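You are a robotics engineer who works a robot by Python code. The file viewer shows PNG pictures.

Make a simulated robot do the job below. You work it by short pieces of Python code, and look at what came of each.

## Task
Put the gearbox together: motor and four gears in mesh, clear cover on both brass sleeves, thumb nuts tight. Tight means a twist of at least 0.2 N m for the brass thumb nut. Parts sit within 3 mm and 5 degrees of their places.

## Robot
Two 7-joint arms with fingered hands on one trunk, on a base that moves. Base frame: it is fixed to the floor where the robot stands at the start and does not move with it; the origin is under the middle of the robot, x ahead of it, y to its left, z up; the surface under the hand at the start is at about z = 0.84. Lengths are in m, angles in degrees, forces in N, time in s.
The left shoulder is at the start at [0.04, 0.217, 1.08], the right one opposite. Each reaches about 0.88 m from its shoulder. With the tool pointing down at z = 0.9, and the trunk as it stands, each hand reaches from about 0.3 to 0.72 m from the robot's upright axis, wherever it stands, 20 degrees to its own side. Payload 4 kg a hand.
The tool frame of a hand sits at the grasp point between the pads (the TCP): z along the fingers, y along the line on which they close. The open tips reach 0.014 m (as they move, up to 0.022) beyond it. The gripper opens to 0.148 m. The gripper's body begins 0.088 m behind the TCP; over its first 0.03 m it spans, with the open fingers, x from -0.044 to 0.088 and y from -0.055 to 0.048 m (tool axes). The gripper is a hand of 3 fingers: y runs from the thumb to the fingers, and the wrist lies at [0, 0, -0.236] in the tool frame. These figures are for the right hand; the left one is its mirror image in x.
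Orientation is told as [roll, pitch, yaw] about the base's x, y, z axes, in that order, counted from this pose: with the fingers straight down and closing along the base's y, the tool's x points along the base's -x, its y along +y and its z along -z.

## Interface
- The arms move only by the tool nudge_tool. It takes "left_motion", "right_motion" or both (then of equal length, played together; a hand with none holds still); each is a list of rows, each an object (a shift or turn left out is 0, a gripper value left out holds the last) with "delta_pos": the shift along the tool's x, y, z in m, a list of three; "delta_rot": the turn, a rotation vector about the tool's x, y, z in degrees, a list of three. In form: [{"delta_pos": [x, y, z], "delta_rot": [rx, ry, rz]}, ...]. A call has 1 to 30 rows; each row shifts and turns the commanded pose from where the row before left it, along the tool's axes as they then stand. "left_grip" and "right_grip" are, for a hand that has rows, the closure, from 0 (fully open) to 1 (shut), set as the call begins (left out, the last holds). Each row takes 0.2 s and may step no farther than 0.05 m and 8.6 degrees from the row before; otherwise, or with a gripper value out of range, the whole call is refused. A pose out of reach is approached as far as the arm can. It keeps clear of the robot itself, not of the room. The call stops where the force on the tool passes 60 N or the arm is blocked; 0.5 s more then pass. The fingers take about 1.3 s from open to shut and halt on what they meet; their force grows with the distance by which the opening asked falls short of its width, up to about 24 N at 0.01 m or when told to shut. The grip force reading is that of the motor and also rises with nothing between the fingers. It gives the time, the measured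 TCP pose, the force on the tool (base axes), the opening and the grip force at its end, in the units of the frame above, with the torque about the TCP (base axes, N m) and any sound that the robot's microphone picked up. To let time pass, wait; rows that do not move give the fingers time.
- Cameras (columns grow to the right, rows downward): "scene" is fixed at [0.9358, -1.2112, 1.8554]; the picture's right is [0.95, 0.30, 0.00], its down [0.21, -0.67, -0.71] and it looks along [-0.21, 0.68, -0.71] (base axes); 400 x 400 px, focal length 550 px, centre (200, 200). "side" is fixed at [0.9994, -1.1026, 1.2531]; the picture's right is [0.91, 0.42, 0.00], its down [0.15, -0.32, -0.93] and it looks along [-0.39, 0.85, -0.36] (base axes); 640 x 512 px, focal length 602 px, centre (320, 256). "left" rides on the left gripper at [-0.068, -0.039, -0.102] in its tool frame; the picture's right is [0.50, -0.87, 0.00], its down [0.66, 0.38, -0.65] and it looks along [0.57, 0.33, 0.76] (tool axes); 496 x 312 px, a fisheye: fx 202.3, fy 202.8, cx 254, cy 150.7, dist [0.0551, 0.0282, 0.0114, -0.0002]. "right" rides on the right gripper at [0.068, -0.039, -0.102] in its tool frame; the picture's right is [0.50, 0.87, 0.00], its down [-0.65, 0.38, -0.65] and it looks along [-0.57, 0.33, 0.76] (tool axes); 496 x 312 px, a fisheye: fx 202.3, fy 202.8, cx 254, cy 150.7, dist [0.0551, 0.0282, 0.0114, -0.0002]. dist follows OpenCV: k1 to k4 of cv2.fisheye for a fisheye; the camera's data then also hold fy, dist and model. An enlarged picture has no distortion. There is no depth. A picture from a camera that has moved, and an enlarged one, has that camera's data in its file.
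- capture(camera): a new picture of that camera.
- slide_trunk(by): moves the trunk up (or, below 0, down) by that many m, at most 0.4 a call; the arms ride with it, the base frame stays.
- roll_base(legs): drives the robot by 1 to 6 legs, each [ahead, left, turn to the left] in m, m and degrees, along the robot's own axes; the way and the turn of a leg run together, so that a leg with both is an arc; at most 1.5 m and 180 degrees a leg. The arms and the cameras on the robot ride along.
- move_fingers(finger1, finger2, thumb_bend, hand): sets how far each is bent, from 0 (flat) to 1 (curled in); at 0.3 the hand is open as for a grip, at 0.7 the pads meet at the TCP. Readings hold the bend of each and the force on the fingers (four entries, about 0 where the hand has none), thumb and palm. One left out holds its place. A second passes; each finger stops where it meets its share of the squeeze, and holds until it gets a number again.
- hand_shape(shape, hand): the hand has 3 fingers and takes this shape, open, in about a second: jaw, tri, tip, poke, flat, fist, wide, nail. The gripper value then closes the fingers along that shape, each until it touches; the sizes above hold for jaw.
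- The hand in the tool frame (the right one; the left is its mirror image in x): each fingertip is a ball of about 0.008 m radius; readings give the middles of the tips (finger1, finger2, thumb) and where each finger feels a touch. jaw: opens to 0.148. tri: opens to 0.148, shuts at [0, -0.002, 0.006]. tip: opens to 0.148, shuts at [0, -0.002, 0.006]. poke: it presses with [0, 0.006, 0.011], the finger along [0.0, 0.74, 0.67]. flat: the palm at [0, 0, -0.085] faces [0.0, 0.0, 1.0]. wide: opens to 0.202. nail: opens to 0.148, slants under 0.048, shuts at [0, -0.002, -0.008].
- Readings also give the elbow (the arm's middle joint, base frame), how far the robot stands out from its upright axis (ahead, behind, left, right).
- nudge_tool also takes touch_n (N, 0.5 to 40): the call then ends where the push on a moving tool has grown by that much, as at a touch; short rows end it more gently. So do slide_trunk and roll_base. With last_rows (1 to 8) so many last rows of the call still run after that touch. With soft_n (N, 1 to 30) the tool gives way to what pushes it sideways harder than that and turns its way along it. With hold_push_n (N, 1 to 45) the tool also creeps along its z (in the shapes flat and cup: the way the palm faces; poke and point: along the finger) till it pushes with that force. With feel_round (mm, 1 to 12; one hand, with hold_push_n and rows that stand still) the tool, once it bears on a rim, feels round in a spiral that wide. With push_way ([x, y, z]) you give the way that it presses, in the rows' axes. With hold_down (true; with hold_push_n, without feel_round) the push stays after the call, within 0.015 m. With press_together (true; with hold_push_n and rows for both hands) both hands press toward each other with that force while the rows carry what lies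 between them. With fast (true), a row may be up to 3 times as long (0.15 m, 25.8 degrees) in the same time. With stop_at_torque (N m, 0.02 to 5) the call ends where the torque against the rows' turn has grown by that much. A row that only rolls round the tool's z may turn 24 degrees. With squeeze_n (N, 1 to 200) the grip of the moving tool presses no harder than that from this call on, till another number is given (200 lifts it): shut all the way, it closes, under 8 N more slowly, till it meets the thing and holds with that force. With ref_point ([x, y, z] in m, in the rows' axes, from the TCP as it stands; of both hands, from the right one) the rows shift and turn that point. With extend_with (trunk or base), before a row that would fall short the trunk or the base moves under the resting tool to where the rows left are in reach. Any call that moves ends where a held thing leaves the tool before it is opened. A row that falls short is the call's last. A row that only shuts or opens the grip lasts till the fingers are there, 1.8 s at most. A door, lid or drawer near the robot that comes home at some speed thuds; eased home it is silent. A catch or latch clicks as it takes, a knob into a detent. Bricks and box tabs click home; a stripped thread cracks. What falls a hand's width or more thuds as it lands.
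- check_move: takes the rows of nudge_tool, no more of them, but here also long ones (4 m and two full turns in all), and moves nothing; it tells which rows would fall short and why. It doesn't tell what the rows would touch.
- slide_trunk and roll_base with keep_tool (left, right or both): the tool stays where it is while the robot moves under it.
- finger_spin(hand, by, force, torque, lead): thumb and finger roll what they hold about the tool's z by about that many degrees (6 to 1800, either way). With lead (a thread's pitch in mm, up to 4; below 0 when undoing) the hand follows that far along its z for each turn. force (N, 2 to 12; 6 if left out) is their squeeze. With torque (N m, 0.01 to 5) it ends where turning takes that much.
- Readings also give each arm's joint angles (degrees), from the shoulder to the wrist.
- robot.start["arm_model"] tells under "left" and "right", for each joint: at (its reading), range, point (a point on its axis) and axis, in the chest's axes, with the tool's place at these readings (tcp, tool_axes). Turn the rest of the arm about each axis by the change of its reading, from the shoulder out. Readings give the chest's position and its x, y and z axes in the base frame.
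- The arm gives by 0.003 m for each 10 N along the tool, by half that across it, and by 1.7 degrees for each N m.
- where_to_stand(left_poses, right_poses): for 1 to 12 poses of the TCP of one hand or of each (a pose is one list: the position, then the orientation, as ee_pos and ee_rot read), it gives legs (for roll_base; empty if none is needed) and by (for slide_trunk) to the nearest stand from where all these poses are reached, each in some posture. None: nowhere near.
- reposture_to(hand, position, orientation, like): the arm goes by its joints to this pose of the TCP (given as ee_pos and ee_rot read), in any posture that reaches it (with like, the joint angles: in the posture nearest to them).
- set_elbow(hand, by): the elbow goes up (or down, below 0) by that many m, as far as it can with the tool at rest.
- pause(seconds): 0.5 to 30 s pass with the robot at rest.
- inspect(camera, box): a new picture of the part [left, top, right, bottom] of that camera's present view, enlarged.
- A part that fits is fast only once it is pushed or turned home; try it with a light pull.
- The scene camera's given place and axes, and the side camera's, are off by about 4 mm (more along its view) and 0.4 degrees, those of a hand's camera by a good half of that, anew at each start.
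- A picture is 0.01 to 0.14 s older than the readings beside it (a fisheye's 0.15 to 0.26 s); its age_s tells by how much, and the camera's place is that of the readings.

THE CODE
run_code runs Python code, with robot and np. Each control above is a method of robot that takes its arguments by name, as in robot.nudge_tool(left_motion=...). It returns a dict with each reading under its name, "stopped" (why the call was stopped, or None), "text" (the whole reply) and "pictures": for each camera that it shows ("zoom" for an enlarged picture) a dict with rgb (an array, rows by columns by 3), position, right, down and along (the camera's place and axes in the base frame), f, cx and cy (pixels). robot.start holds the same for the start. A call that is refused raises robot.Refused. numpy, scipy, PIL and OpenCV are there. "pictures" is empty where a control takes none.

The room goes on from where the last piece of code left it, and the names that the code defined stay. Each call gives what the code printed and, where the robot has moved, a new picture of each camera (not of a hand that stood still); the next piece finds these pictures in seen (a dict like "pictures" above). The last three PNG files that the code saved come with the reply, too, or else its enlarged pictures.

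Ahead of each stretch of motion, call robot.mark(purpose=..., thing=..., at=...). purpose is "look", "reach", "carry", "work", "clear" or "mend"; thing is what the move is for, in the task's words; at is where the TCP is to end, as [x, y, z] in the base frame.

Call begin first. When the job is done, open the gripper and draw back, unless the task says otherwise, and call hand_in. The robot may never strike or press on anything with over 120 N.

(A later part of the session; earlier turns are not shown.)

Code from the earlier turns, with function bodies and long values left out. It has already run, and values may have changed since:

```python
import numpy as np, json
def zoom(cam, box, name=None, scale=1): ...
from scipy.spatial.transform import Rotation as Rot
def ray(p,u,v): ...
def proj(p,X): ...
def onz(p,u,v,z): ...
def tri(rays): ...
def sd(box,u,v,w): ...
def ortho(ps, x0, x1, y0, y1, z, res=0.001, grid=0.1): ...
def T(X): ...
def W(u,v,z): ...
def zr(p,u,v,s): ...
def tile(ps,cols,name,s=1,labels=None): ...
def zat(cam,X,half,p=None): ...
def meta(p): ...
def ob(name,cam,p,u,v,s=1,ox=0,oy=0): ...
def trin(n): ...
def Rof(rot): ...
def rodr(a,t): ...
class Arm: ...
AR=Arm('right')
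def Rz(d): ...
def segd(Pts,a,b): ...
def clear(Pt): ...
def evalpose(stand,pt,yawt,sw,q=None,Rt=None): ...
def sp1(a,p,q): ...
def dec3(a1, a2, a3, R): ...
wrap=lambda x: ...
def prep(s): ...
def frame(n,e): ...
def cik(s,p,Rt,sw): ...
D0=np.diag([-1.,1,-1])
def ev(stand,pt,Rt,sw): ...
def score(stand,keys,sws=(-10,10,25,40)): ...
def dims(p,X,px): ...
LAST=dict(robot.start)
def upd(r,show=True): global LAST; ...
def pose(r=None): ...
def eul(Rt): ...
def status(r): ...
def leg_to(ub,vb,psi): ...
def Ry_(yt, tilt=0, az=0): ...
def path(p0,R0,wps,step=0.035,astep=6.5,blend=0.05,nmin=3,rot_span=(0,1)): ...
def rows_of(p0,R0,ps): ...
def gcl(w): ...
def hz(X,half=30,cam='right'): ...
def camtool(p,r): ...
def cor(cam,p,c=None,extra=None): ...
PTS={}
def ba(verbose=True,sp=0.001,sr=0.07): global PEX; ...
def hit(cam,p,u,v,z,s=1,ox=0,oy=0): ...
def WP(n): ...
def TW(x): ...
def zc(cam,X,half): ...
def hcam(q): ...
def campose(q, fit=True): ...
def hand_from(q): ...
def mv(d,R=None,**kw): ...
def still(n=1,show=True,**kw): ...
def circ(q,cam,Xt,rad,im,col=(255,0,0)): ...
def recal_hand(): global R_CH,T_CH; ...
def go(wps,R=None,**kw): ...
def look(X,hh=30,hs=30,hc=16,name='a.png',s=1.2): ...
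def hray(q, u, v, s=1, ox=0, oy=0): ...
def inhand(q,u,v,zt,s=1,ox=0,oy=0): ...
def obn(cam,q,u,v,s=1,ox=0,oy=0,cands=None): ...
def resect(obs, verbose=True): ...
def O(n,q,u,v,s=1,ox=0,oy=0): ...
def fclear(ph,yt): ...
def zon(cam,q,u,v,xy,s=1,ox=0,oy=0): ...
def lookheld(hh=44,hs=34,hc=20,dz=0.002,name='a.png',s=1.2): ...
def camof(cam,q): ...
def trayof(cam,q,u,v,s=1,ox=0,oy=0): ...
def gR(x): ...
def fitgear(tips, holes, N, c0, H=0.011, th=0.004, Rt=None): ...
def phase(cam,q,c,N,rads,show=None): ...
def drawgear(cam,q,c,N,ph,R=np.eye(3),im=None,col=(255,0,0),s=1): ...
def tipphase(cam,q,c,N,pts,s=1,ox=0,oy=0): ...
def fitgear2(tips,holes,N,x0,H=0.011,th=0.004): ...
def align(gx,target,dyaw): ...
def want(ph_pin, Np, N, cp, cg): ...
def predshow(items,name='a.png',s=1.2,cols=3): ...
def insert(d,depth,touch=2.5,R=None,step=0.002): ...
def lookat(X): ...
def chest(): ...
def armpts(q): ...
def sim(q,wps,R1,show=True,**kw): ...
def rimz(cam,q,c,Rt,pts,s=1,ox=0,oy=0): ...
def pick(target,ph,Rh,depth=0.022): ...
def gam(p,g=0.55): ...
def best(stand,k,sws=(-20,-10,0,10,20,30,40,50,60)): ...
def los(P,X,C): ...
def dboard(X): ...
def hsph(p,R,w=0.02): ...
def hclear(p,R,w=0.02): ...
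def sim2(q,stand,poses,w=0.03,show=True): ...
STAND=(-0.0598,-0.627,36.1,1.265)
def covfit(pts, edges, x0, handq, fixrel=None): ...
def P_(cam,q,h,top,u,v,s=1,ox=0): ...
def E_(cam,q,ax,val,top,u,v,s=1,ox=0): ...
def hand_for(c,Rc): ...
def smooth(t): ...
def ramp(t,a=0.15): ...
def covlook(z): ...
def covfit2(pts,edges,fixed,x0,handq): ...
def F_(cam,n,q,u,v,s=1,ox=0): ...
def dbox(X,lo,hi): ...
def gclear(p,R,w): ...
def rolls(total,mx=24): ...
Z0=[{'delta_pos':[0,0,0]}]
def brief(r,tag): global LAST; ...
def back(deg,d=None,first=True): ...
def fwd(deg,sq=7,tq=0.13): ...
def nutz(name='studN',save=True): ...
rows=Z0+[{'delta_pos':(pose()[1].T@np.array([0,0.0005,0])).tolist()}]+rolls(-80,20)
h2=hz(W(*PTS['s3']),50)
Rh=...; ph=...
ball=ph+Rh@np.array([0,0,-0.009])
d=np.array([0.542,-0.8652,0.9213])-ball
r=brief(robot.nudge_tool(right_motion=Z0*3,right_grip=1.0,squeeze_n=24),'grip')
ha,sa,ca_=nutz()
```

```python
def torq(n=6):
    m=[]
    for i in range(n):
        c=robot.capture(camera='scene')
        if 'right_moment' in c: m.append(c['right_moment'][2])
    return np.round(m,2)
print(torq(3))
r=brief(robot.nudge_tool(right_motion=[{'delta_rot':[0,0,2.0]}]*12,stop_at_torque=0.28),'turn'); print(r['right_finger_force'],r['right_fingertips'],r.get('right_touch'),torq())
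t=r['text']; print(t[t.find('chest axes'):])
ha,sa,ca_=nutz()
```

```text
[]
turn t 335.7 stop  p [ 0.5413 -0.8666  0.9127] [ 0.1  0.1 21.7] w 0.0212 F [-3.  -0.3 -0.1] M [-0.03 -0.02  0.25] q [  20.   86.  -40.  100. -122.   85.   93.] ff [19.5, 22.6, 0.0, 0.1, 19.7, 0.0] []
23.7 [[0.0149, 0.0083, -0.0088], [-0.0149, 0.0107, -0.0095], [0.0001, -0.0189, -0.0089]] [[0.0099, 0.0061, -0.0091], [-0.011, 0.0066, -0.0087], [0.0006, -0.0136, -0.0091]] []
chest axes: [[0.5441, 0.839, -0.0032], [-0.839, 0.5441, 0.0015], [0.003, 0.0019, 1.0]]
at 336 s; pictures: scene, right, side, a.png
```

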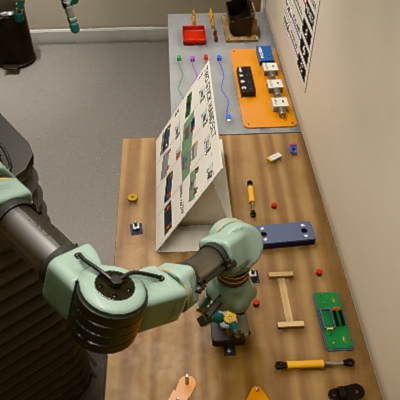

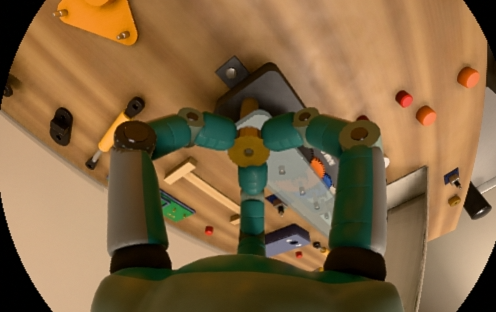

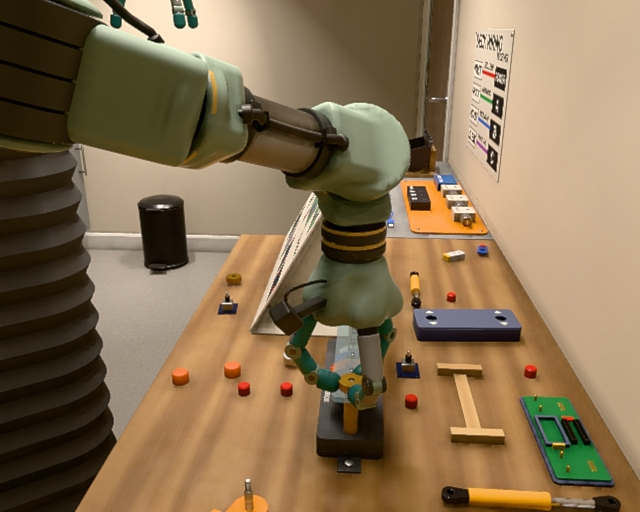

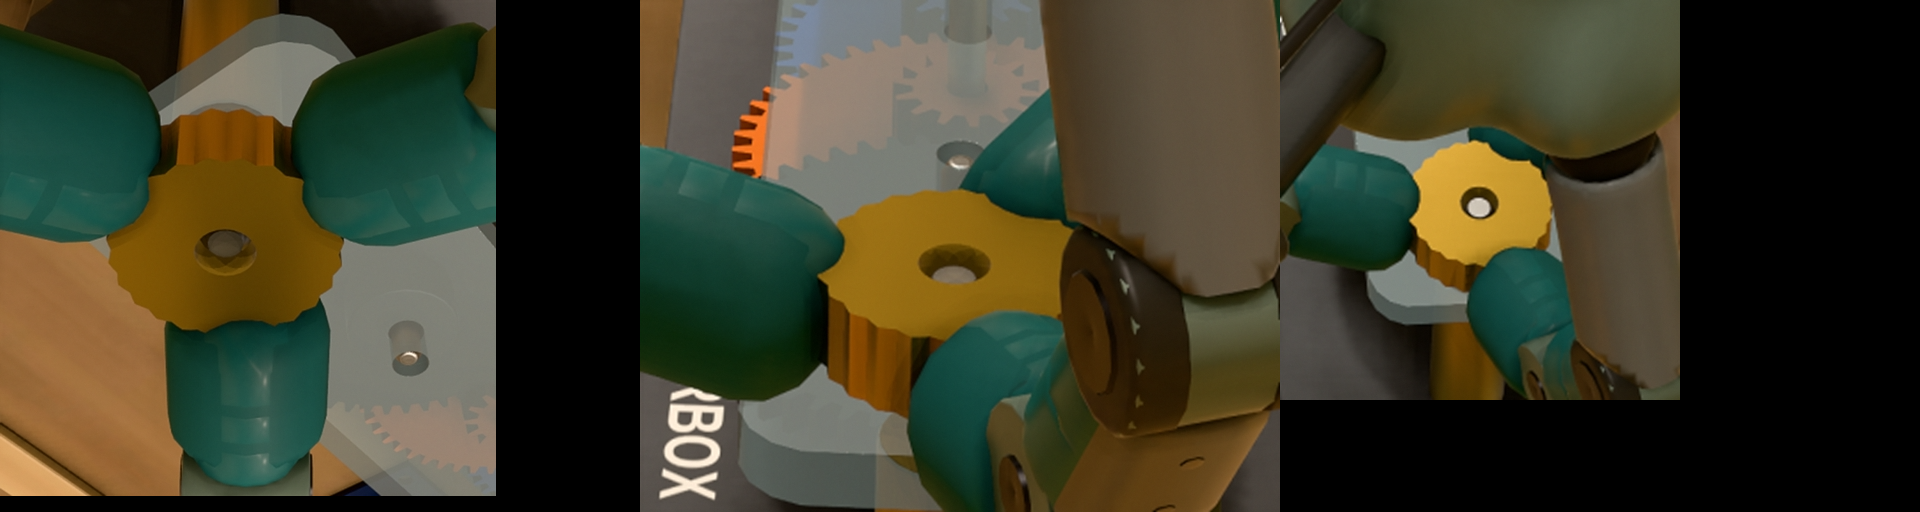

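```python
r=brief(robot.nudge_tool(right_motion=[{'delta_rot':[0,0,2.0]}]*5,stop_at_torque=0.12),'turn'); print(r['right_finger_force'],r['right_fingertips'],r.get('right_touch'))
t=r['text']; print(t[t.find('chest axes'):])
ha,sa,ca_=nutz()
```

```text
turn t 337.2 stop  p [ 0.5412 -0.8663  0.9126] [ 0.2  0.2 12. ] w 0.0213 F [ 0.2 -0.2 -0.1] M [-0.02 -0.02  0.31] q [  20.   86.  -39.  100. -122.   85.  103.] ff [18.9, 23.5, 0.0, 0.0, 20.9, 0.1] []
24.1 [[0.0147, 0.0086, -0.0089], [-0.0149, 0.0107, -0.0095], [0.0001, -0.0189, -0.0089]] [[0.0104, 0.0061, -0.0088], [-0.0109, 0.0076, -0.0092], [-0.0003, -0.0145, -0.0087]]
chest axes: [[0.544, 0.8391, -0.0035], [-0.8391, 0.544, 0.0017], [0.0033, 0.002, 1.0]]
at 337 s; pictures: scene, right, side, a.png
```

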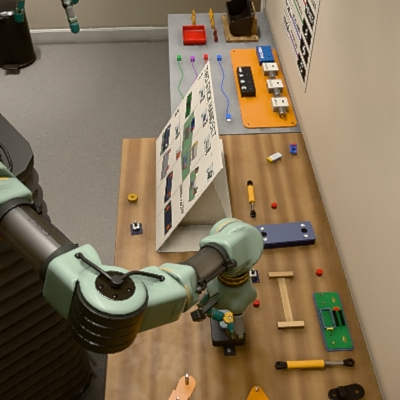

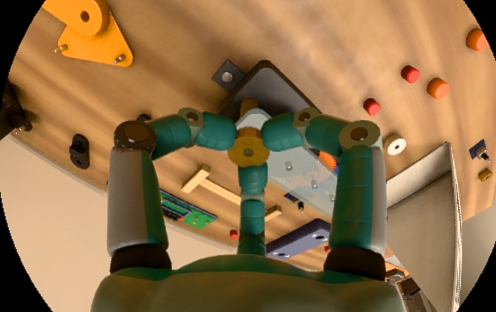

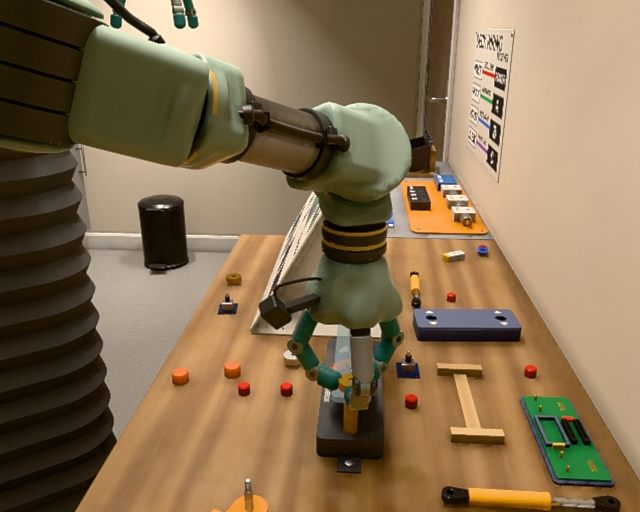

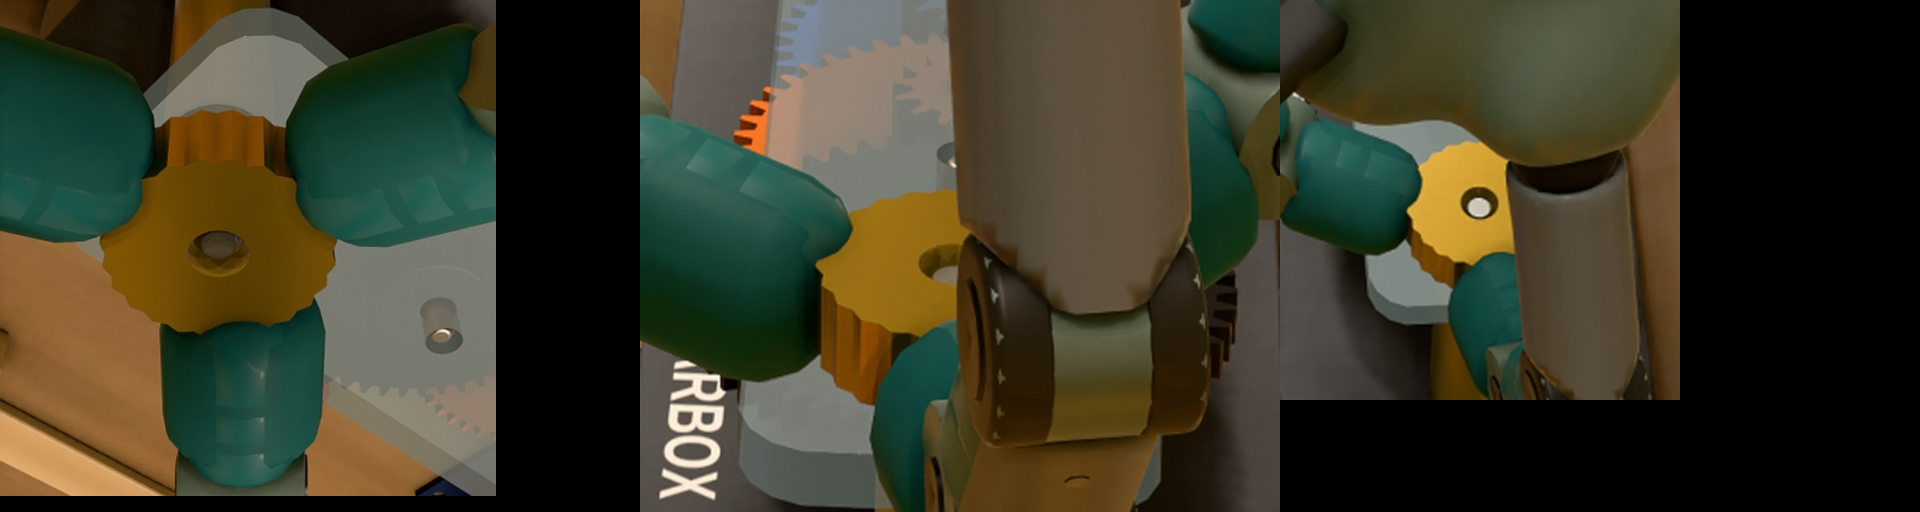

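```python
robot.mark(purpose='clear',thing='brass thumb nut',at=W(0.54,-0.863,0.94).tolist())
r=brief(robot.nudge_tool(right_motion=Z0,right_grip=gcl(0.036),squeeze_n=7),'open'); print(r['right_fingertips'])
if max(r['right_finger forces'])<1.5:
    go([pose()[0]+[0,0,0.028]],step=0.012)
a=zc('side',W(0.52,-0.62,0.97),130); b=zc('scene',W(0.52,-0.62,0.95),70); c=hz(W(0.52,-0.60,0.93),70)
tile([a,b,c],3,'a.png',1); BP=(a,b,c)
N1=np.array([0.3317,-0.4381,0.8514])
p0,R0=pose(); q=np.array(LAST['right_joint angles'])
wps=[(0.50,-0.83,0.965),(0.395,-0.67,0.985),(0.34,-0.52,0.93),(0.3317,-0.44,0.868)]
qq=sim2(q,STAND,path(p0,R0,(wps,Ry_(30)),step=0.01,astep=3),w=0.036)
sim2(qq,STAND,path(np.array(wps[-1]),Ry_(30),([(0.3317,-0.438,0.8405)],Ry_(30)),step=0.005),w=0.036)
```

```text
open t 338.4 stop  p [ 0.5397 -0.8659  0.9121] [ 0.2  0.5 11.3] w 0.0361 F [ 0.2 -0.1 -0.5] M [0.01 0.01 0.01] q [  20.   86.  -39.  100. -122.   85.  103.] ff [0.0, 0.1, 0.0, 0.1, 0.0, 0.1] []
[[0.0231, 0.0128, -0.0084], [-0.0216, 0.0129, -0.0089], [-0.0004, -0.0255, -0.0087]]
t 339.8 stopped None | p [ 0.542  -0.8662  0.9406] rpy [ 0.1  0.3 11.3] w 0.0364 grip 0.2
  F [-0.  -0.4 -0.1] M [-0.   -0.01 -0.01] q [  21.5   88.5  -37.9  101.7 -120.4   88.3  102.1] sw 11 elbow [ 0.345 -1.049  1.259] clr [0.204 0.358] chest z 1.2733
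  tips [[0.0231, 0.0128, -0.0084], [-0.0216, 0.0129, -0.0089], [-0.0004, -0.0255, -0.0087]] ff [0.0, 0.1, 0.1, 0.0, 0.1, 0.0] bend [0.65, 0.65, 0.53]
  extra {"right joints allow a turn about the tool's z of": [70.0, -270.0]}
  err mm [ 2.33 -0.35  0.5 ] deg [-0.06 -0.22  0.  ]
q [  54.   24.  -72.  105. -164.  124.  126.] sw -25 err 0.0002 arm clr 0.055 hand clr 0.028 margin 0 elbow [ 0.4  -0.71  1.07]
q [  52.   23.  -73.  102. -164.  119.  127.] sw -25 err 0.0002 arm clr 0.053 hand clr 0.029 margin 0 elbow [ 0.39 -0.71  1.06]
at 340 s; pictures: scene, right, side, a.png
```

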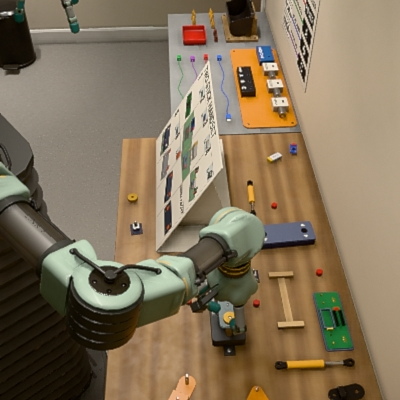

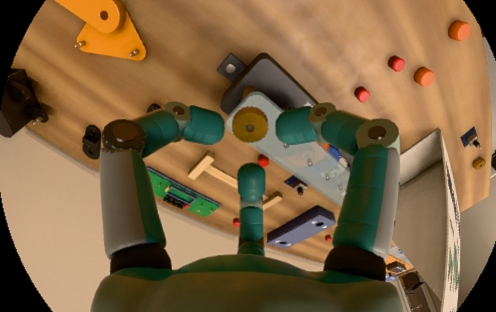

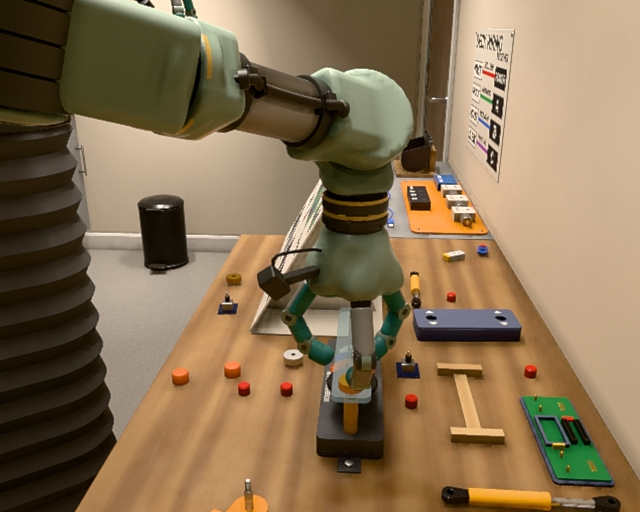

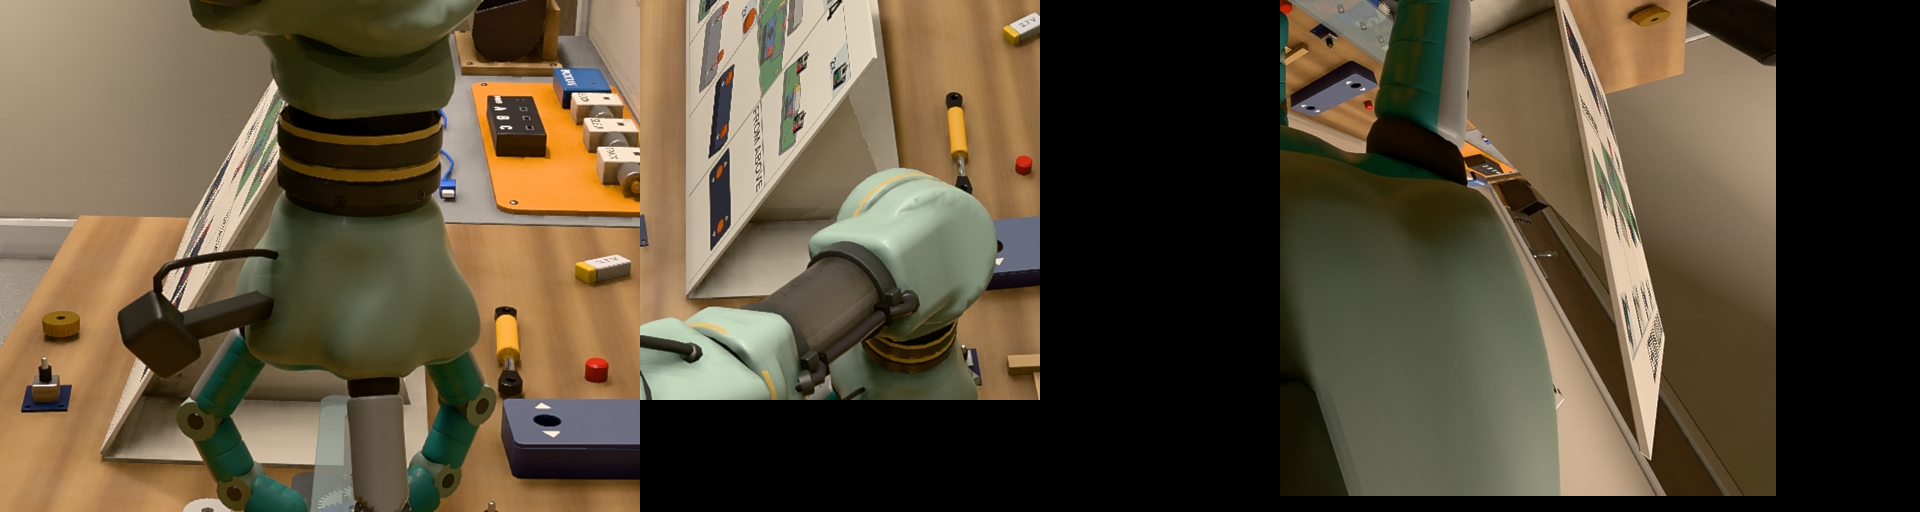

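```python
s0=robot.start['pictures']
print('rib foot',hit('side',s0['side'],527/1.4,432/1.4,0.842),hit('scene',s0['scene'],416/1.792,(1119-717)/1.792,0.842),hit('scene',s0['scene'],310/1.792,(1117-717)/1.792,0.842))
print('top corner',zon('scene',BP[1],876,57,(0.547,-0.623),1,640))
X,e=tri([trayof('scene',BP[1],876,57,1,640),trayof('right',BP[2],1649,458,1,1280)]); print('top corner',X,e)
c,Rc=chest(); st=(c[0],c[1],36.1,c[2])
q=np.array(LAST['right_joint angles'])
for way in [(0.42,-0.70,0.99),(0.40,-0.64,0.99)]:
  for sw in (10,18):
    r_=ev(st,way,Ry_(25),sw)
    rs=[r for r in cik(AR,Rc.T@(np.array(way)-c),Rc.T@Ry_(25),sw) if r[0][5]>0 and r[0][0]>40 and r[0][0]<150 and r[0][4]<0]
    q1=rs[0][0]; print(way,sw,np.round(q1))
    for t in np.linspace(0,1,7):
        x,R,P=armpts(q+(q1-q)*t); print('    ',np.round(x,3),'tilt %.0f'%np.degrees(np.arccos(-R[2,2])),'hand %.3f'%hclear(x,R,0.036),'gear %.3f'%gclear(x,R,0.036)[0],'arm %.3f'%clear(P)[0],'elbow',np.round(P[3],2))
    wps=[(0.35,-0.52,0.935),(0.3317,-0.44,0.868)]
    qq=sim2(q1,st,path(np.array(way),Ry_(25),(wps,Ry_(30)),step=0.01,astep=3),w=0.036)
```

```text
rib foot [ 0.5759 -0.5308  0.842 ] [ 0.5826 -0.5428  0.842 ] [ 0.4349 -0.53    0.842 ]
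top corner [ 0.544  -0.6227  1.1032]
top corner [ 0.5429 -0.6234  1.1041] [np.float64(0.0010356456504231981), np.float64(0.0010356456504232588)]
(0.42, -0.7, 0.99) 10 [  99.   73. -111.  131. -125.   94.  131.]
code157:13: RuntimeWarning: invalid value encountered in arccos
  x,R,P=armpts(q+(q1-q)*t); print('    ',np.round(x,3),'tilt %.0f'%np.degrees(np.arccos(-R[2,2])),'hand %.3f'%hclear(x,R,0.036),'gear %.3f'%gclear(x,R,0.036)[0],'arm %.3f'%clear(P)[0],'elbow',np.round(P[3],2))
     [ 0.539 -0.868  0.943] tilt nan hand 0.188 gear 0.026 arm 0.204 elbow [ 0.34 -1.05  1.26]
     [ 0.516 -0.826  0.938] tilt 3 hand 0.145 gear 0.020 arm 0.172 elbow [ 0.35 -1.04  1.24]
     [ 0.494 -0.784  0.939] tilt 5 hand 0.103 gear 0.029 arm 0.142 elbow [ 0.36 -1.03  1.24]
     [ 0.472 -0.749  0.947] tilt 6 hand 0.065 gear 0.045 arm 0.120 elbow [ 0.38 -1.02  1.24]
     [ 0.452 -0.721  0.959] tilt 5 hand 0.035 gear 0.065 arm 0.112 elbow [ 0.39 -1.    1.24]
     [ 0.434 -0.705  0.974] tilt 3 hand 0.019 gear 0.088 arm 0.120 elbow [ 0.4  -0.99  1.26]
     [ 0.42 -0.7   0.99] tilt nan hand 0.031 gear 0.111 arm 0.138 elbow [ 0.41 -0.97  1.28]
q [  78.   24. -107.  105. -132.   86.  157.] sw 9 err 0.0000 arm clr 0.068 hand clr 0.029 margin 13 elbow [ 0.44 -0.68  1.2 ]
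(0.42, -0.7, 0.99) 18 [ 115.   70. -132.  131. -120.   84.  136.]
     [ 0.539 -0.868  0.943] tilt nan hand 0.188 gear 0.026 arm 0.204 elbow [ 0.34 -1.05  1.26]
     [ 0.515 -0.818  0.933] tilt 4 hand 0.137 gear 0.016 arm 0.167 elbow [ 0.35 -1.04  1.24]
     [ 0.491 -0.769  0.933] tilt 7 hand 0.088 gear 0.024 arm 0.132 elbow [ 0.37 -1.03  1.24]
     [ 0.468 -0.729  0.941] tilt 8 hand 0.045 gear 0.041 arm 0.108 elbow [ 0.39 -1.01  1.24]
     [ 0.447 -0.702  0.954] tilt 7 hand 0.016 gear 0.065 arm 0.103 elbow [ 0.4  -0.99  1.26]
     [ 0.431 -0.693  0.971] tilt 4 hand 0.011 gear 0.091 arm 0.115 elbow [ 0.41 -0.97  1.28]
     [ 0.42 -0.7   0.99] tilt nan hand 0.031 gear 0.111 arm 0.138 elbow [ 0.41 -0.96  1.32]
q [  86.   21. -119.  105. -122.   73.  164.] sw 21 err 0.0000 arm clr 0.089 hand clr 0.029 margin 7 elbow [ 0.44 -0.66  1.24]
(0.4, -0.64, 0.99) 10 [  95.   62. -108.  131. -125.   94.  142.]
     [ 0.539 -0.868  0.943] tilt nan hand 0.188 gear 0.026 arm 0.204 elbow [ 0.34 -1.05  1.26]
     [ 0.512 -0.811  0.93 ] tilt 5 hand 0.132 gear 0.016 arm 0.161 elbow [ 0.36 -1.04  1.23]
     [ 0.485 -0.754  0.929] tilt 8 hand 0.075 gear 0.023 arm 0.119 elbow [ 0.37 -1.02  1.22]
     [ 0.459 -0.705  0.938] tilt 9 hand 0.024 gear 0.042 arm 0.090 elbow [ 0.39 -0.99  1.22]
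     [ 0.434 -0.668  0.952] tilt 8 hand -0.013 gear 0.076 arm 0.086 elbow [ 0.41 -0.96  1.23]
     [ 0.413 -0.646  0.97 ] tilt 5 hand 0.017 gear 0.103 arm 0.107 elbow [ 0.43 -0.94  1.25]
     [ 0.4  -0.64  0.99] tilt nan hand 0.041 gear 0.129 arm 0.138 elbow [ 0.44 -0.91  1.28]
q [  78.   24. -106.  105. -132.   87.  156.] sw 8 err 0.0000 arm clr 0.067 hand clr 0.042 margin 14 elbow [ 0.44 -0.68  1.19]
(0.4, -0.64, 0.99) 18 [ 107.   59. -123.  131. -119.   84.  147.]
     [ 0.539 -0.868  0.943] tilt nan hand 0.188 gear 0.026 arm 0.204 elbow [ 0.34 -1.05  1.26]
     [ 0.511 -0.804  0.927] tilt 6 hand 0.125 gear 0.014 arm 0.157 elbow [ 0.36 -1.04  1.23]
     [ 0.482 -0.74   0.925] tilt 9 hand 0.061 gear 0.021 arm 0.110 elbow [ 0.38 -1.01  1.22]
     [ 0.454 -0.686  0.934] tilt 11 hand 0.006 gear 0.047 arm 0.081 elbow [ 0.4  -0.98  1.22]
     [ 0.428 -0.65   0.95 ] tilt 10 hand -0.008 gear 0.077 arm 0.082 elbow [ 0.42 -0.95  1.24]
     [ 0.409 -0.635  0.969] tilt 6 hand 0.021 gear 0.104 arm 0.106 elbow [ 0.44 -0.92  1.27]
     [ 0.4  -0.64  0.99] tilt nan hand 0.041 gear 0.129 arm 0.138 elbow [ 0.44 -0.9   1.32]
q [  85.   21. -116.  105. -124.   76.  163.] sw 18 err 0.0000 arm clr 0.084 hand clr 0.042 margin 8 elbow [ 0.45 -0.66  1.23]
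at 340 s; pictures: none, as the robot has not moved
```

```python
p0,R0=pose()
for way in [(0.41,-0.70,0.985),(0.42,-0.73,0.985),(0.43,-0.76,0.98)]:
    q1=sim2(q,st,path(p0,R0,([(0.50,-0.83,0.965),way],Ry_(20)),step=0.01,astep=3),w=0.036)
    for sw in (8,14):
        rs=[r for r in cik(AR,Rc.T@(np.array(way)-c),Rc.T@Ry_(20),sw) if r[0][5]>0 and r[0][0]>20 and r[0][0]<170 and r[0][4]<0 and r[0][1]<90]
        if not rs: print('none'); continue
        print('   ',sw,np.round(rs[0][0]),'elbow',np.round(Rc@rs[0][2]+c,3),end=' -> ')
        sim2(rs[0][0],st,path(np.array(way),Ry_(20),([(0.375,-0.62,0.975),(0.34,-0.51,0.925),(0.3317,-0.44,0.868)],Ry_(30)),step=0.01,astep=3),w=0.036)
```

```text
q [  42.   68.  -43.  133. -147.  127.  118.] sw -13 err 0.0000 arm clr 0.140 hand clr 0.034 margin 11 elbow [ 0.39 -0.97  1.17]
    8 [  92.   73. -104.  133. -128.   97.  137.] elbow [ 0.41  -0.975  1.27 ] -> q [  75.   25. -103.  105. -135.   90.  154.] sw 5 err 0.0000 arm clr 0.064 hand clr 0.033 margin 11 elbow [ 0.44 -0.68  1.18]
    14 [ 106.   72. -122.  133. -124.   89.  141.] elbow [ 0.413 -0.969  1.297] -> q [  83.   22. -114.  105. -126.   79.  161.] sw 15 err 0.0000 arm clr 0.078 hand clr 0.033 margin 8 elbow [ 0.45 -0.67  1.22]
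q [  36.   74.  -39.  132. -142.  120.  116.] sw -9 err 0.0000 arm clr 0.149 hand clr 0.050 margin 12 elbow [ 0.38 -1.    1.19]
    8 [  93.   79. -105.  132. -127.   97.  131.] elbow [ 0.39  -1.003  1.27 ] -> q [  75.   25. -103.  105. -135.   90.  154.] sw 5 err 0.0000 arm clr 0.064 hand clr 0.034 margin 11 elbow [ 0.44 -0.68  1.18]
    14 [ 113.   77. -128.  132. -123.   89.  135.] elbow [ 0.394 -0.997  1.297] -> q [  85.   21. -116.  105. -124.   76.  163.] sw 18 err 0.0000 arm clr 0.084 hand clr 0.034 margin 6 elbow [ 0.45 -0.66  1.23]
q [  30.   80.  -37.  130. -136.  111.  116.] sw -3 err 0.0000 arm clr 0.158 hand clr 0.074 margin 14 elbow [ 0.36 -1.03  1.22]
    8 [  90.   84. -103.  130. -128.   96.  124.] elbow [ 0.369 -1.028  1.267] -> q [  74.   25. -102.  105. -136.   91.  153.] sw 3 err 0.0000 arm clr 0.063 hand clr 0.034 margin 10 elbow [ 0.44 -0.69  1.18]
    14 [ 122.   81. -138.  130. -123.   89.  128.] elbow [ 0.374 -1.022  1.294] -> q [  87.   20. -120.  105. -121.   71.  165.] sw 22 err 0.0000 arm clr 0.093 hand clr 0.034 margin 4 elbow [ 0.44 -0.65  1.25]
at 340 s; pictures: none, as the robot has not moved
```

```python
robot.mark(purpose='reach',thing='brass thumb nut',at=W(N1[0],N1[1],0.8405).tolist())
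go([(0.50,-0.83,0.965),(0.415,-0.71,0.985)],Ry_(25),step=0.03)
ez=T(LAST['right_elbow'])[2]
r=upd(robot.set_elbow(hand='right',by=float(np.clip(1.28-ez,0.0,0.13))))
c,Rc=chest(); st=(c[0],c[1],36.1,c[2]); p0,R0=pose(); Rg=Ry_(40)
wps=[(0.372,-0.62,0.975),(0.338,-0.51,0.925),(0.3317,-0.44,0.866)]
qq=sim2(np.array(LAST['right_joint angles']),st,path(p0,R0,(wps,Rg),step=0.01,astep=3),w=0.036)
```

```text
t 342.2 stopped None | p [ 0.4156 -0.7101  0.9857] rpy [-0.2 -0.1 24.9] w 0.0364 grip 0.0
  F [-0.7  0.1  0.6] M [-0.03  0.03  0.01] q [  40.    70.8  -42.2  133.  -144.6  123.7  113.1] sw -11 elbow [ 0.386 -0.989  1.186] clr [0.148 0.366] chest z 1.2748
  tips [[0.0231, 0.0128, -0.0084], [-0.0216, 0.0129, -0.0089], [-0.0004, -0.0255, -0.0087]] ff [0.0, 0.1, 0.0, 0.0, 0.0, 0.0] bend [0.65, 0.65, 0.53]
  extra {"right joints allow a turn about the tool's z of": [80.0, -300.0]}
  err mm [ 0.64 -0.06  0.7 ] deg [-0.14 -0.18 -0.1 ]
t 344.3 stopped None | p [ 0.4156 -0.7102  0.9855] rpy [-0.1 -0.1 24.9] w 0.0364 grip 0.0
  F [-1.  -0.3 -0.6] M [-0.03 -0.01 -0.01] q [  93.1   75.8 -104.9  133.1 -127.4   96.9  129.9] sw 8 elbow [ 0.401 -0.987  1.273] clr [0.148 0.356] chest z 1.2727
  tips [[0.0231, 0.0128, -0.0084], [-0.0216, 0.0129, -0.0089], [-0.0004, -0.0255, -0.0087]] ff [0.0, 0.0, 0.0, 0.0, 0.0, 0.0] bend [0.65, 0.65, 0.53]
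q [  76.   24. -104.  105. -134.   89.  145.] sw 6 err 0.0000 arm clr 0.065 hand clr 0.035 margin 10 elbow [ 0.44 -0.68  1.18]
at 344 s; pictures: scene, right, side
```

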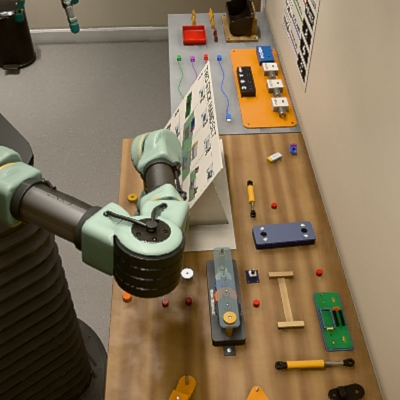

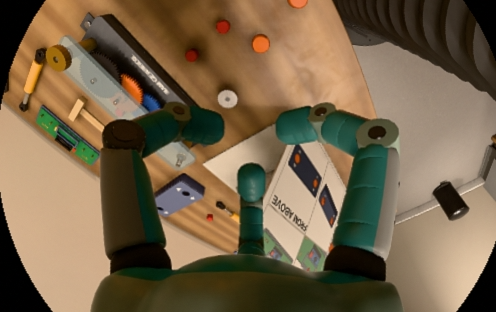

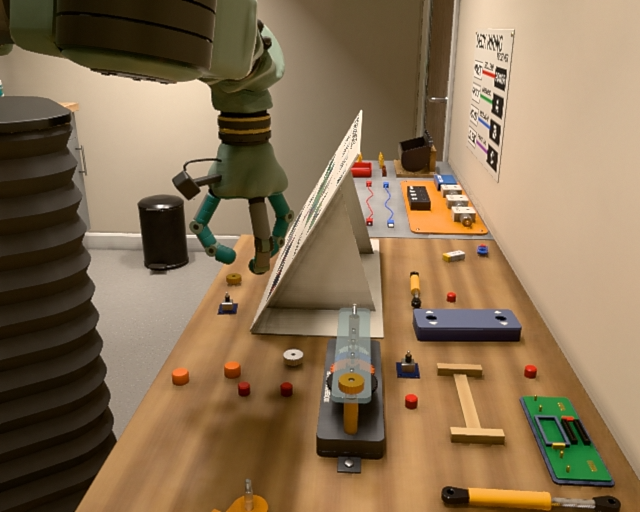

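```python
go(wps,Rg,step=0.03,still=1)
ha=hz(W(*N1),40); sa=zc('side',W(*(N1+[0,0,0.008])),36); ca_=zc('scene',W(*N1),24)
tile([ha,sa,ca_],3,'a.png',1)
```

```text
t 348.5 stopped None | p [ 0.3313 -0.4397  0.8667] rpy [ 0.  -0.1 40. ] w 0.0364 grip 0.1
  F [ 0.8 -0.6  0.6] M [-0.02  0.02  0.  ] q [  77.3   25.1 -105.6  106.9 -133.9   87.6  146.9] sw 7 elbow [ 0.444 -0.685  1.192] clr [0.066 0.315] chest z 1.2715
  tips [[0.0231, 0.0128, -0.0084], [-0.0216, 0.0129, -0.0089], [-0.0004, -0.0255, -0.0087]] ff [0.0, 0.0, 0.0, 0.0, 0.0, 0.0] bend [0.65, 0.65, 0.53]
  extra {"right joints allow a turn about the tool's z of": [50.0, -340.0]}
  err mm [-0.43  0.32  0.7 ] deg [ 0.06 -0.08  0.  ]
at 349 s; pictures: scene, right, side, a.png
```

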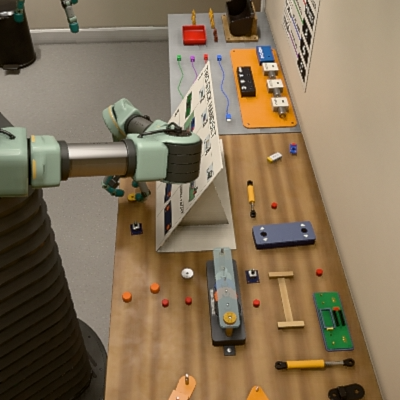

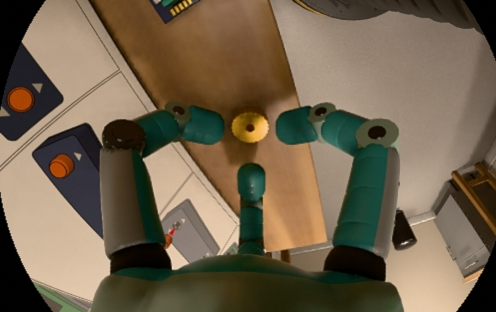

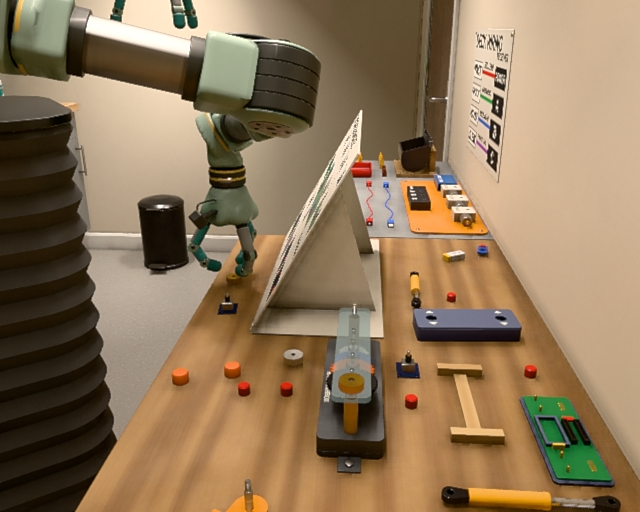

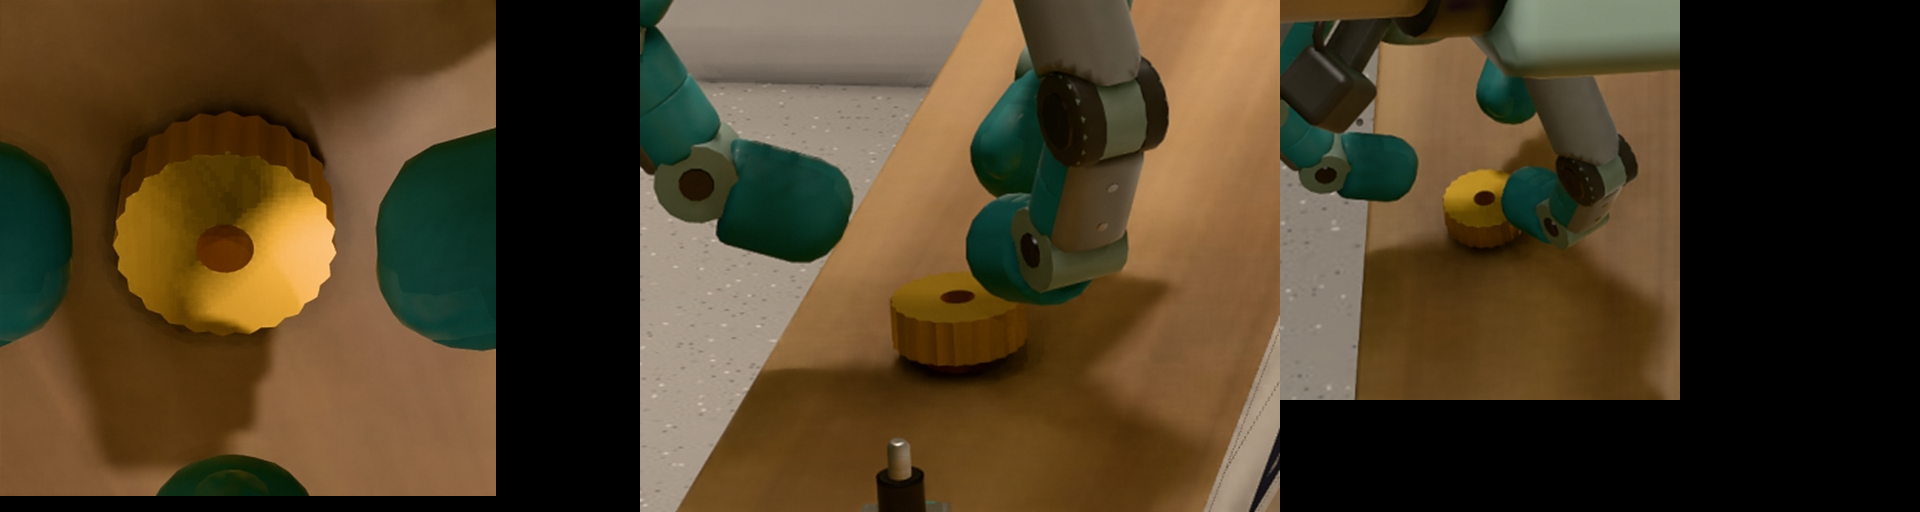

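```python
X,e=tri([trayof('side',sa,957.5,296.5,1,640),trayof('scene',ca_,1484.5,198,1,1280)]); print(X,e); N1=np.r_[hit('scene',ca_,1484.5,198,0.8514,1,1280)]*0.5+0.5*hit('side',sa,957.5,296.5,0.8514,1,640); print(N1)
ph,Rh=resect([O(tuple(N1),ha,225,248)]); print(ph,pose()[0],'dia',np.linalg.norm(hit('right',ha,113,243,0.8514)-hit('right',ha,336,247,0.8514)))
pick(N1,ph,Rh,depth=(ph[2]+pose()[0][2])/2-0.8407)
ha,sa,ca_=look(N1,50,36,24,s=1)
```

```text
[ 0.3321 -0.4393  0.8519] [np.float64(0.00015595645293257286), np.float64(0.00015595645293259227)]
[ 0.3319 -0.4384  0.8514]
pose fix [-0.3   1.42  0.83] [0.02 0.01 0.01] res mm [0.02]
[ 0.3311 -0.4389  0.8669] [ 0.3313 -0.4397  0.8667] dia 0.026371849143847076
to part [  0.8   0.6 -24.5]
t 351.4 stopped None | p [ 0.332  -0.4378  0.8399] rpy [ 0.  -0.1 39.9] w 0.0364 grip 0.2
  F [-0.8 -0.2  0.4] M [-0.01  0.    0.  ] q [  74.4   24.2 -106.2  103.9 -135.5   85.7  146.5] sw 7 elbow [ 0.44  -0.681  1.17 ] clr [0.06  0.321] chest z 1.2715
  tips [[0.0231, 0.0128, -0.0084], [-0.0216, 0.0129, -0.0089], [-0.0004, -0.0255, -0.0087]] ff [0.0, 0.1, 0.0, 0.0, 0.0, 0.0] bend [0.65, 0.65, 0.53]
  extra {"right joints allow a turn about the tool's z of": [50.0, -340.0]}
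  err mm [-0.13  1.27 -0.7 ] deg [-0.  -0.  -0.1]
at 351 s; pictures: scene, right, side, a.png
```

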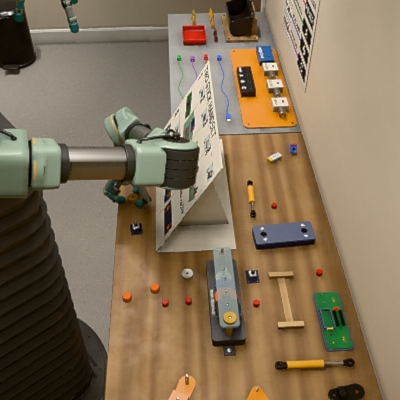

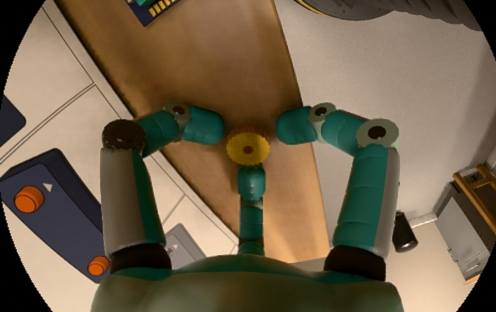

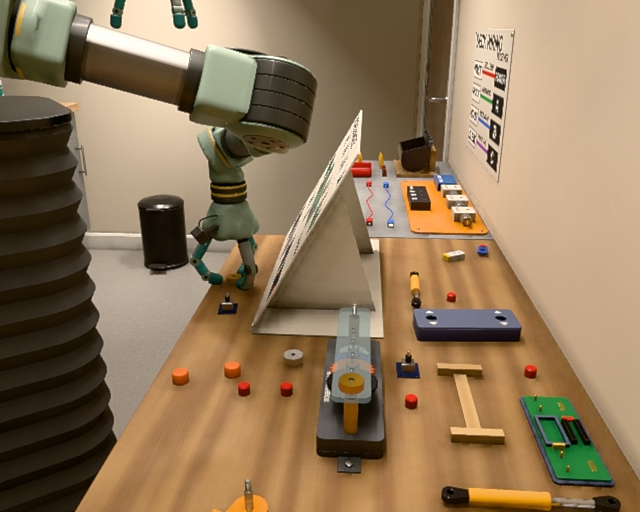

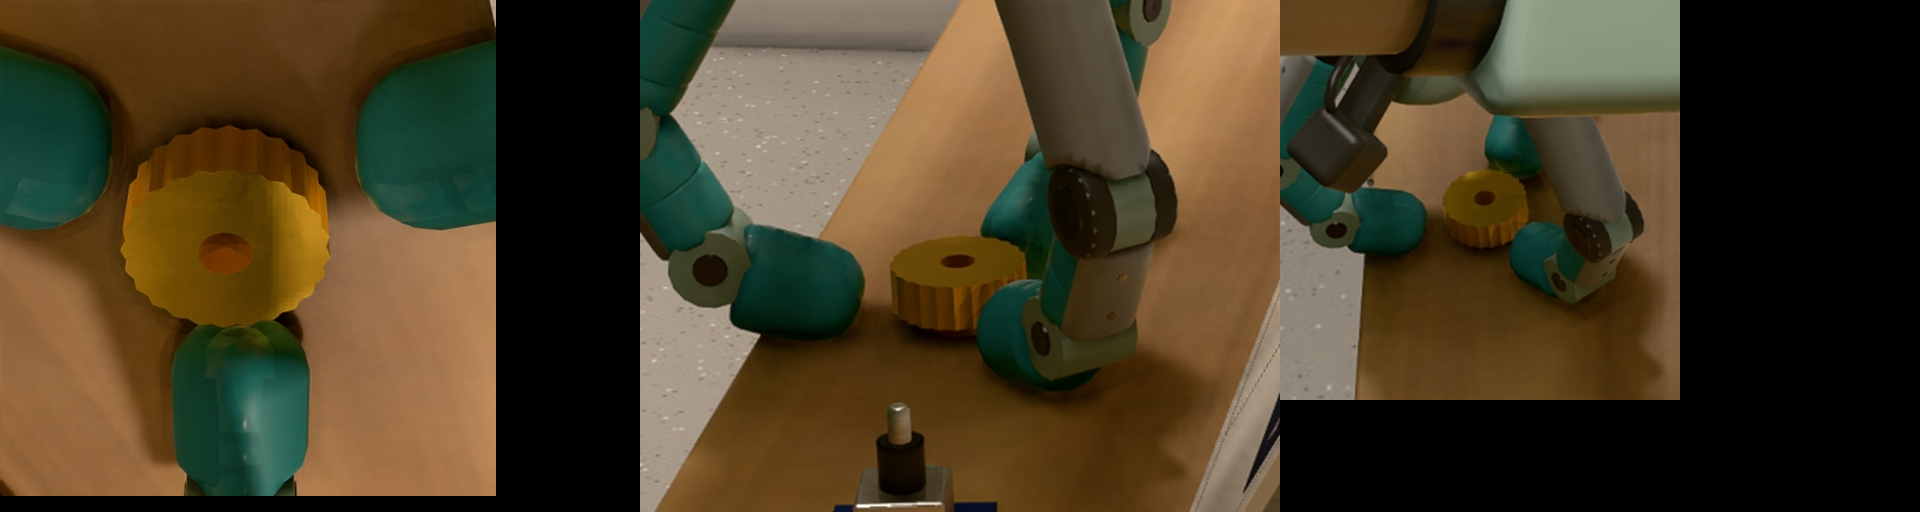

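```python
still(1,right_grip=1.0,squeeze_n=7)
if LAST['right_finger_force']<4: still(2)
robot.mark(purpose='carry',thing='brass thumb nut',at=W(0.5426,-0.6873,0.916).tolist())
if 0.019<LAST['right_width']<0.028 and LAST['right_finger_force']>4:
    mv([0,0,0.016],step=0.008)
ha,sa,ca_=lookheld(44,30,24,dz=0.008,s=1)
def dseg2(q,a,b): a=np.array(a); b=np.array(b); t=np.clip((q-a)@(b-a)/((b-a)@(b-a)),0,1); return np.linalg.norm(q-a-t*(b-a))
dboard_solid=dboard
def dboard(X):
    q=np.array([X[0],X[2]]); dv=max(0,-0.623-X[1],X[1]+0.198)
    panel=np.hypot(max(0,dseg2(q,(0.395,0.841),(0.543,1.102))-0.004),dv); plate=np.hypot(dseg2(q,(0.393,0.842),(0.586,0.842)),dv)
    rib=dboard_solid(np.array([X[0],-0.4,X[2]])); rib=np.hypot(rib,max(0,-0.545-X[1],X[1]+0.27))
    return min(panel,plate,rib)
def hparts(p,R,w):
    s=hsph(np.array(p),R,w); d=[dboard(x)-r for x,r in s]; return np.round([min(d[:15]),min(d[15:17]),d[17],d[18]],3)
c,Rc=chest(); st=(c[0],c[1],36.1,c[2])
for yt in range(250,-50,-15):
    r_=ev(st,(0.5426,-0.6873,0.913),Ry_(yt),12)
    print(yt,'cam az',(yt+210)%360,hparts((0.5426,-0.6873,0.913),Ry_(yt),0.033),'J7',round(r_[0][6]))
```

```text
t 352.5 stopped None | p [ 0.3322 -0.438   0.8399] rpy [ 0.  -0.1 39.9] w 0.0235 grip 5.3
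  F [ 0.1 -0.4 -0.1] M [-0.   -0.03 -0.02] q [  74.4   24.3 -106.2  103.9 -135.5   85.7  146.5] sw 7 elbow [ 0.44  -0.681  1.17 ] clr [0.06  0.321] chest z 1.2714
  tips [[0.0168, 0.0091, -0.0087], [-0.0152, 0.009, -0.0087], [0.0, -0.02, -0.0081]] ff [3.3, 2.8, 0.0, 0.0, 2.6, 0.0] bend [0.7, 0.71, 0.56]
  extra {'left_mean force': [0.11, 0.19, 0.29], 'right_mean force': [-0.33, 0.21, -0.06], 'right_touch': [[0.0127, 0.0064, -0.0086], [-0.0107, 0.0045, -0.0086], [0.0013, -0.0138, -0.0083]], "right joints allow a turn about the tool's z of": [50.0, -340.0]}
t 354.0 stopped None | p [ 0.332  -0.4407  0.8549] rpy [ 0.  -0.1 39.9] w 0.023 grip 4.6
  F [-0.5 -0.7 -0.9] M [-0.04 -0.    0.01] q [  75.9   24.8 -105.7  105.8 -134.9   87.1  146.7] sw 7 elbow [ 0.446 -0.682  1.184] clr [0.063 0.318] chest z 1.2715
  tips [[0.0162, 0.0087, -0.0077], [-0.0157, 0.0081, -0.009], [0.0, -0.02, -0.0081]] ff [3.5, 2.8, 0.0, 0.0, 2.9, 0.1] bend [0.7, 0.71, 0.56]
  extra {'right_touch': [[0.011, 0.0061, -0.0088], [-0.0103, 0.0052, -0.0092], [0.0006, -0.0142, -0.0086]], "right joints allow a turn about the tool's z of": [50.0, -340.0]}
  err mm [-0.26 -2.68 -1.  ] deg [0. 0. 0.]
250 cam az 100 [ 0.03   0.023  0.019 -0.005] J7 -113
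235 cam az 85 [0.019 0.023 0.019 0.014] J7 -98
220 cam az 70 [0.019 0.023 0.019 0.032] J7 -83
205 cam az 55 [0.025 0.023 0.019 0.049] J7 -68
190 cam az 40 [0.031 0.023 0.019 0.063] J7 -53
175 cam az 25 [0.038 0.023 0.019 0.077] J7 -38
160 cam az 10 [0.047 0.023 0.019 0.089] J7 -23
145 cam az 355 [0.045 0.023 0.019 0.101] J7 -8
130 cam az 340 [0.03  0.023 0.019 0.111] J7 7
115 cam az 325 [0.019 0.023 0.019 0.118] J7 22
100 cam az 310 [0.019 0.023 0.019 0.124] J7 37
85 cam az 295 [0.025 0.023 0.019 0.127] J7 52
70 cam az 280 [0.031 0.023 0.019 0.126] J7 67
55 cam az 265 [0.038 0.023 0.019 0.123] J7 82
40 cam az 250 [0.047 0.023 0.019 0.116] J7 97
25 cam az 235 [0.045 0.023 0.019 0.105] J7 112
10 cam az 220 [0.03  0.023 0.019 0.092] J7 127
-5 cam az 205 [0.019 0.023 0.019 0.076] J7 142
-20 cam az 190 [0.019 0.023 0.019 0.058] J7 157
-35 cam az 175 [0.025 0.023 0.019 0.038] J7 172
at 354 s; pictures: scene, right, side, a.png
```

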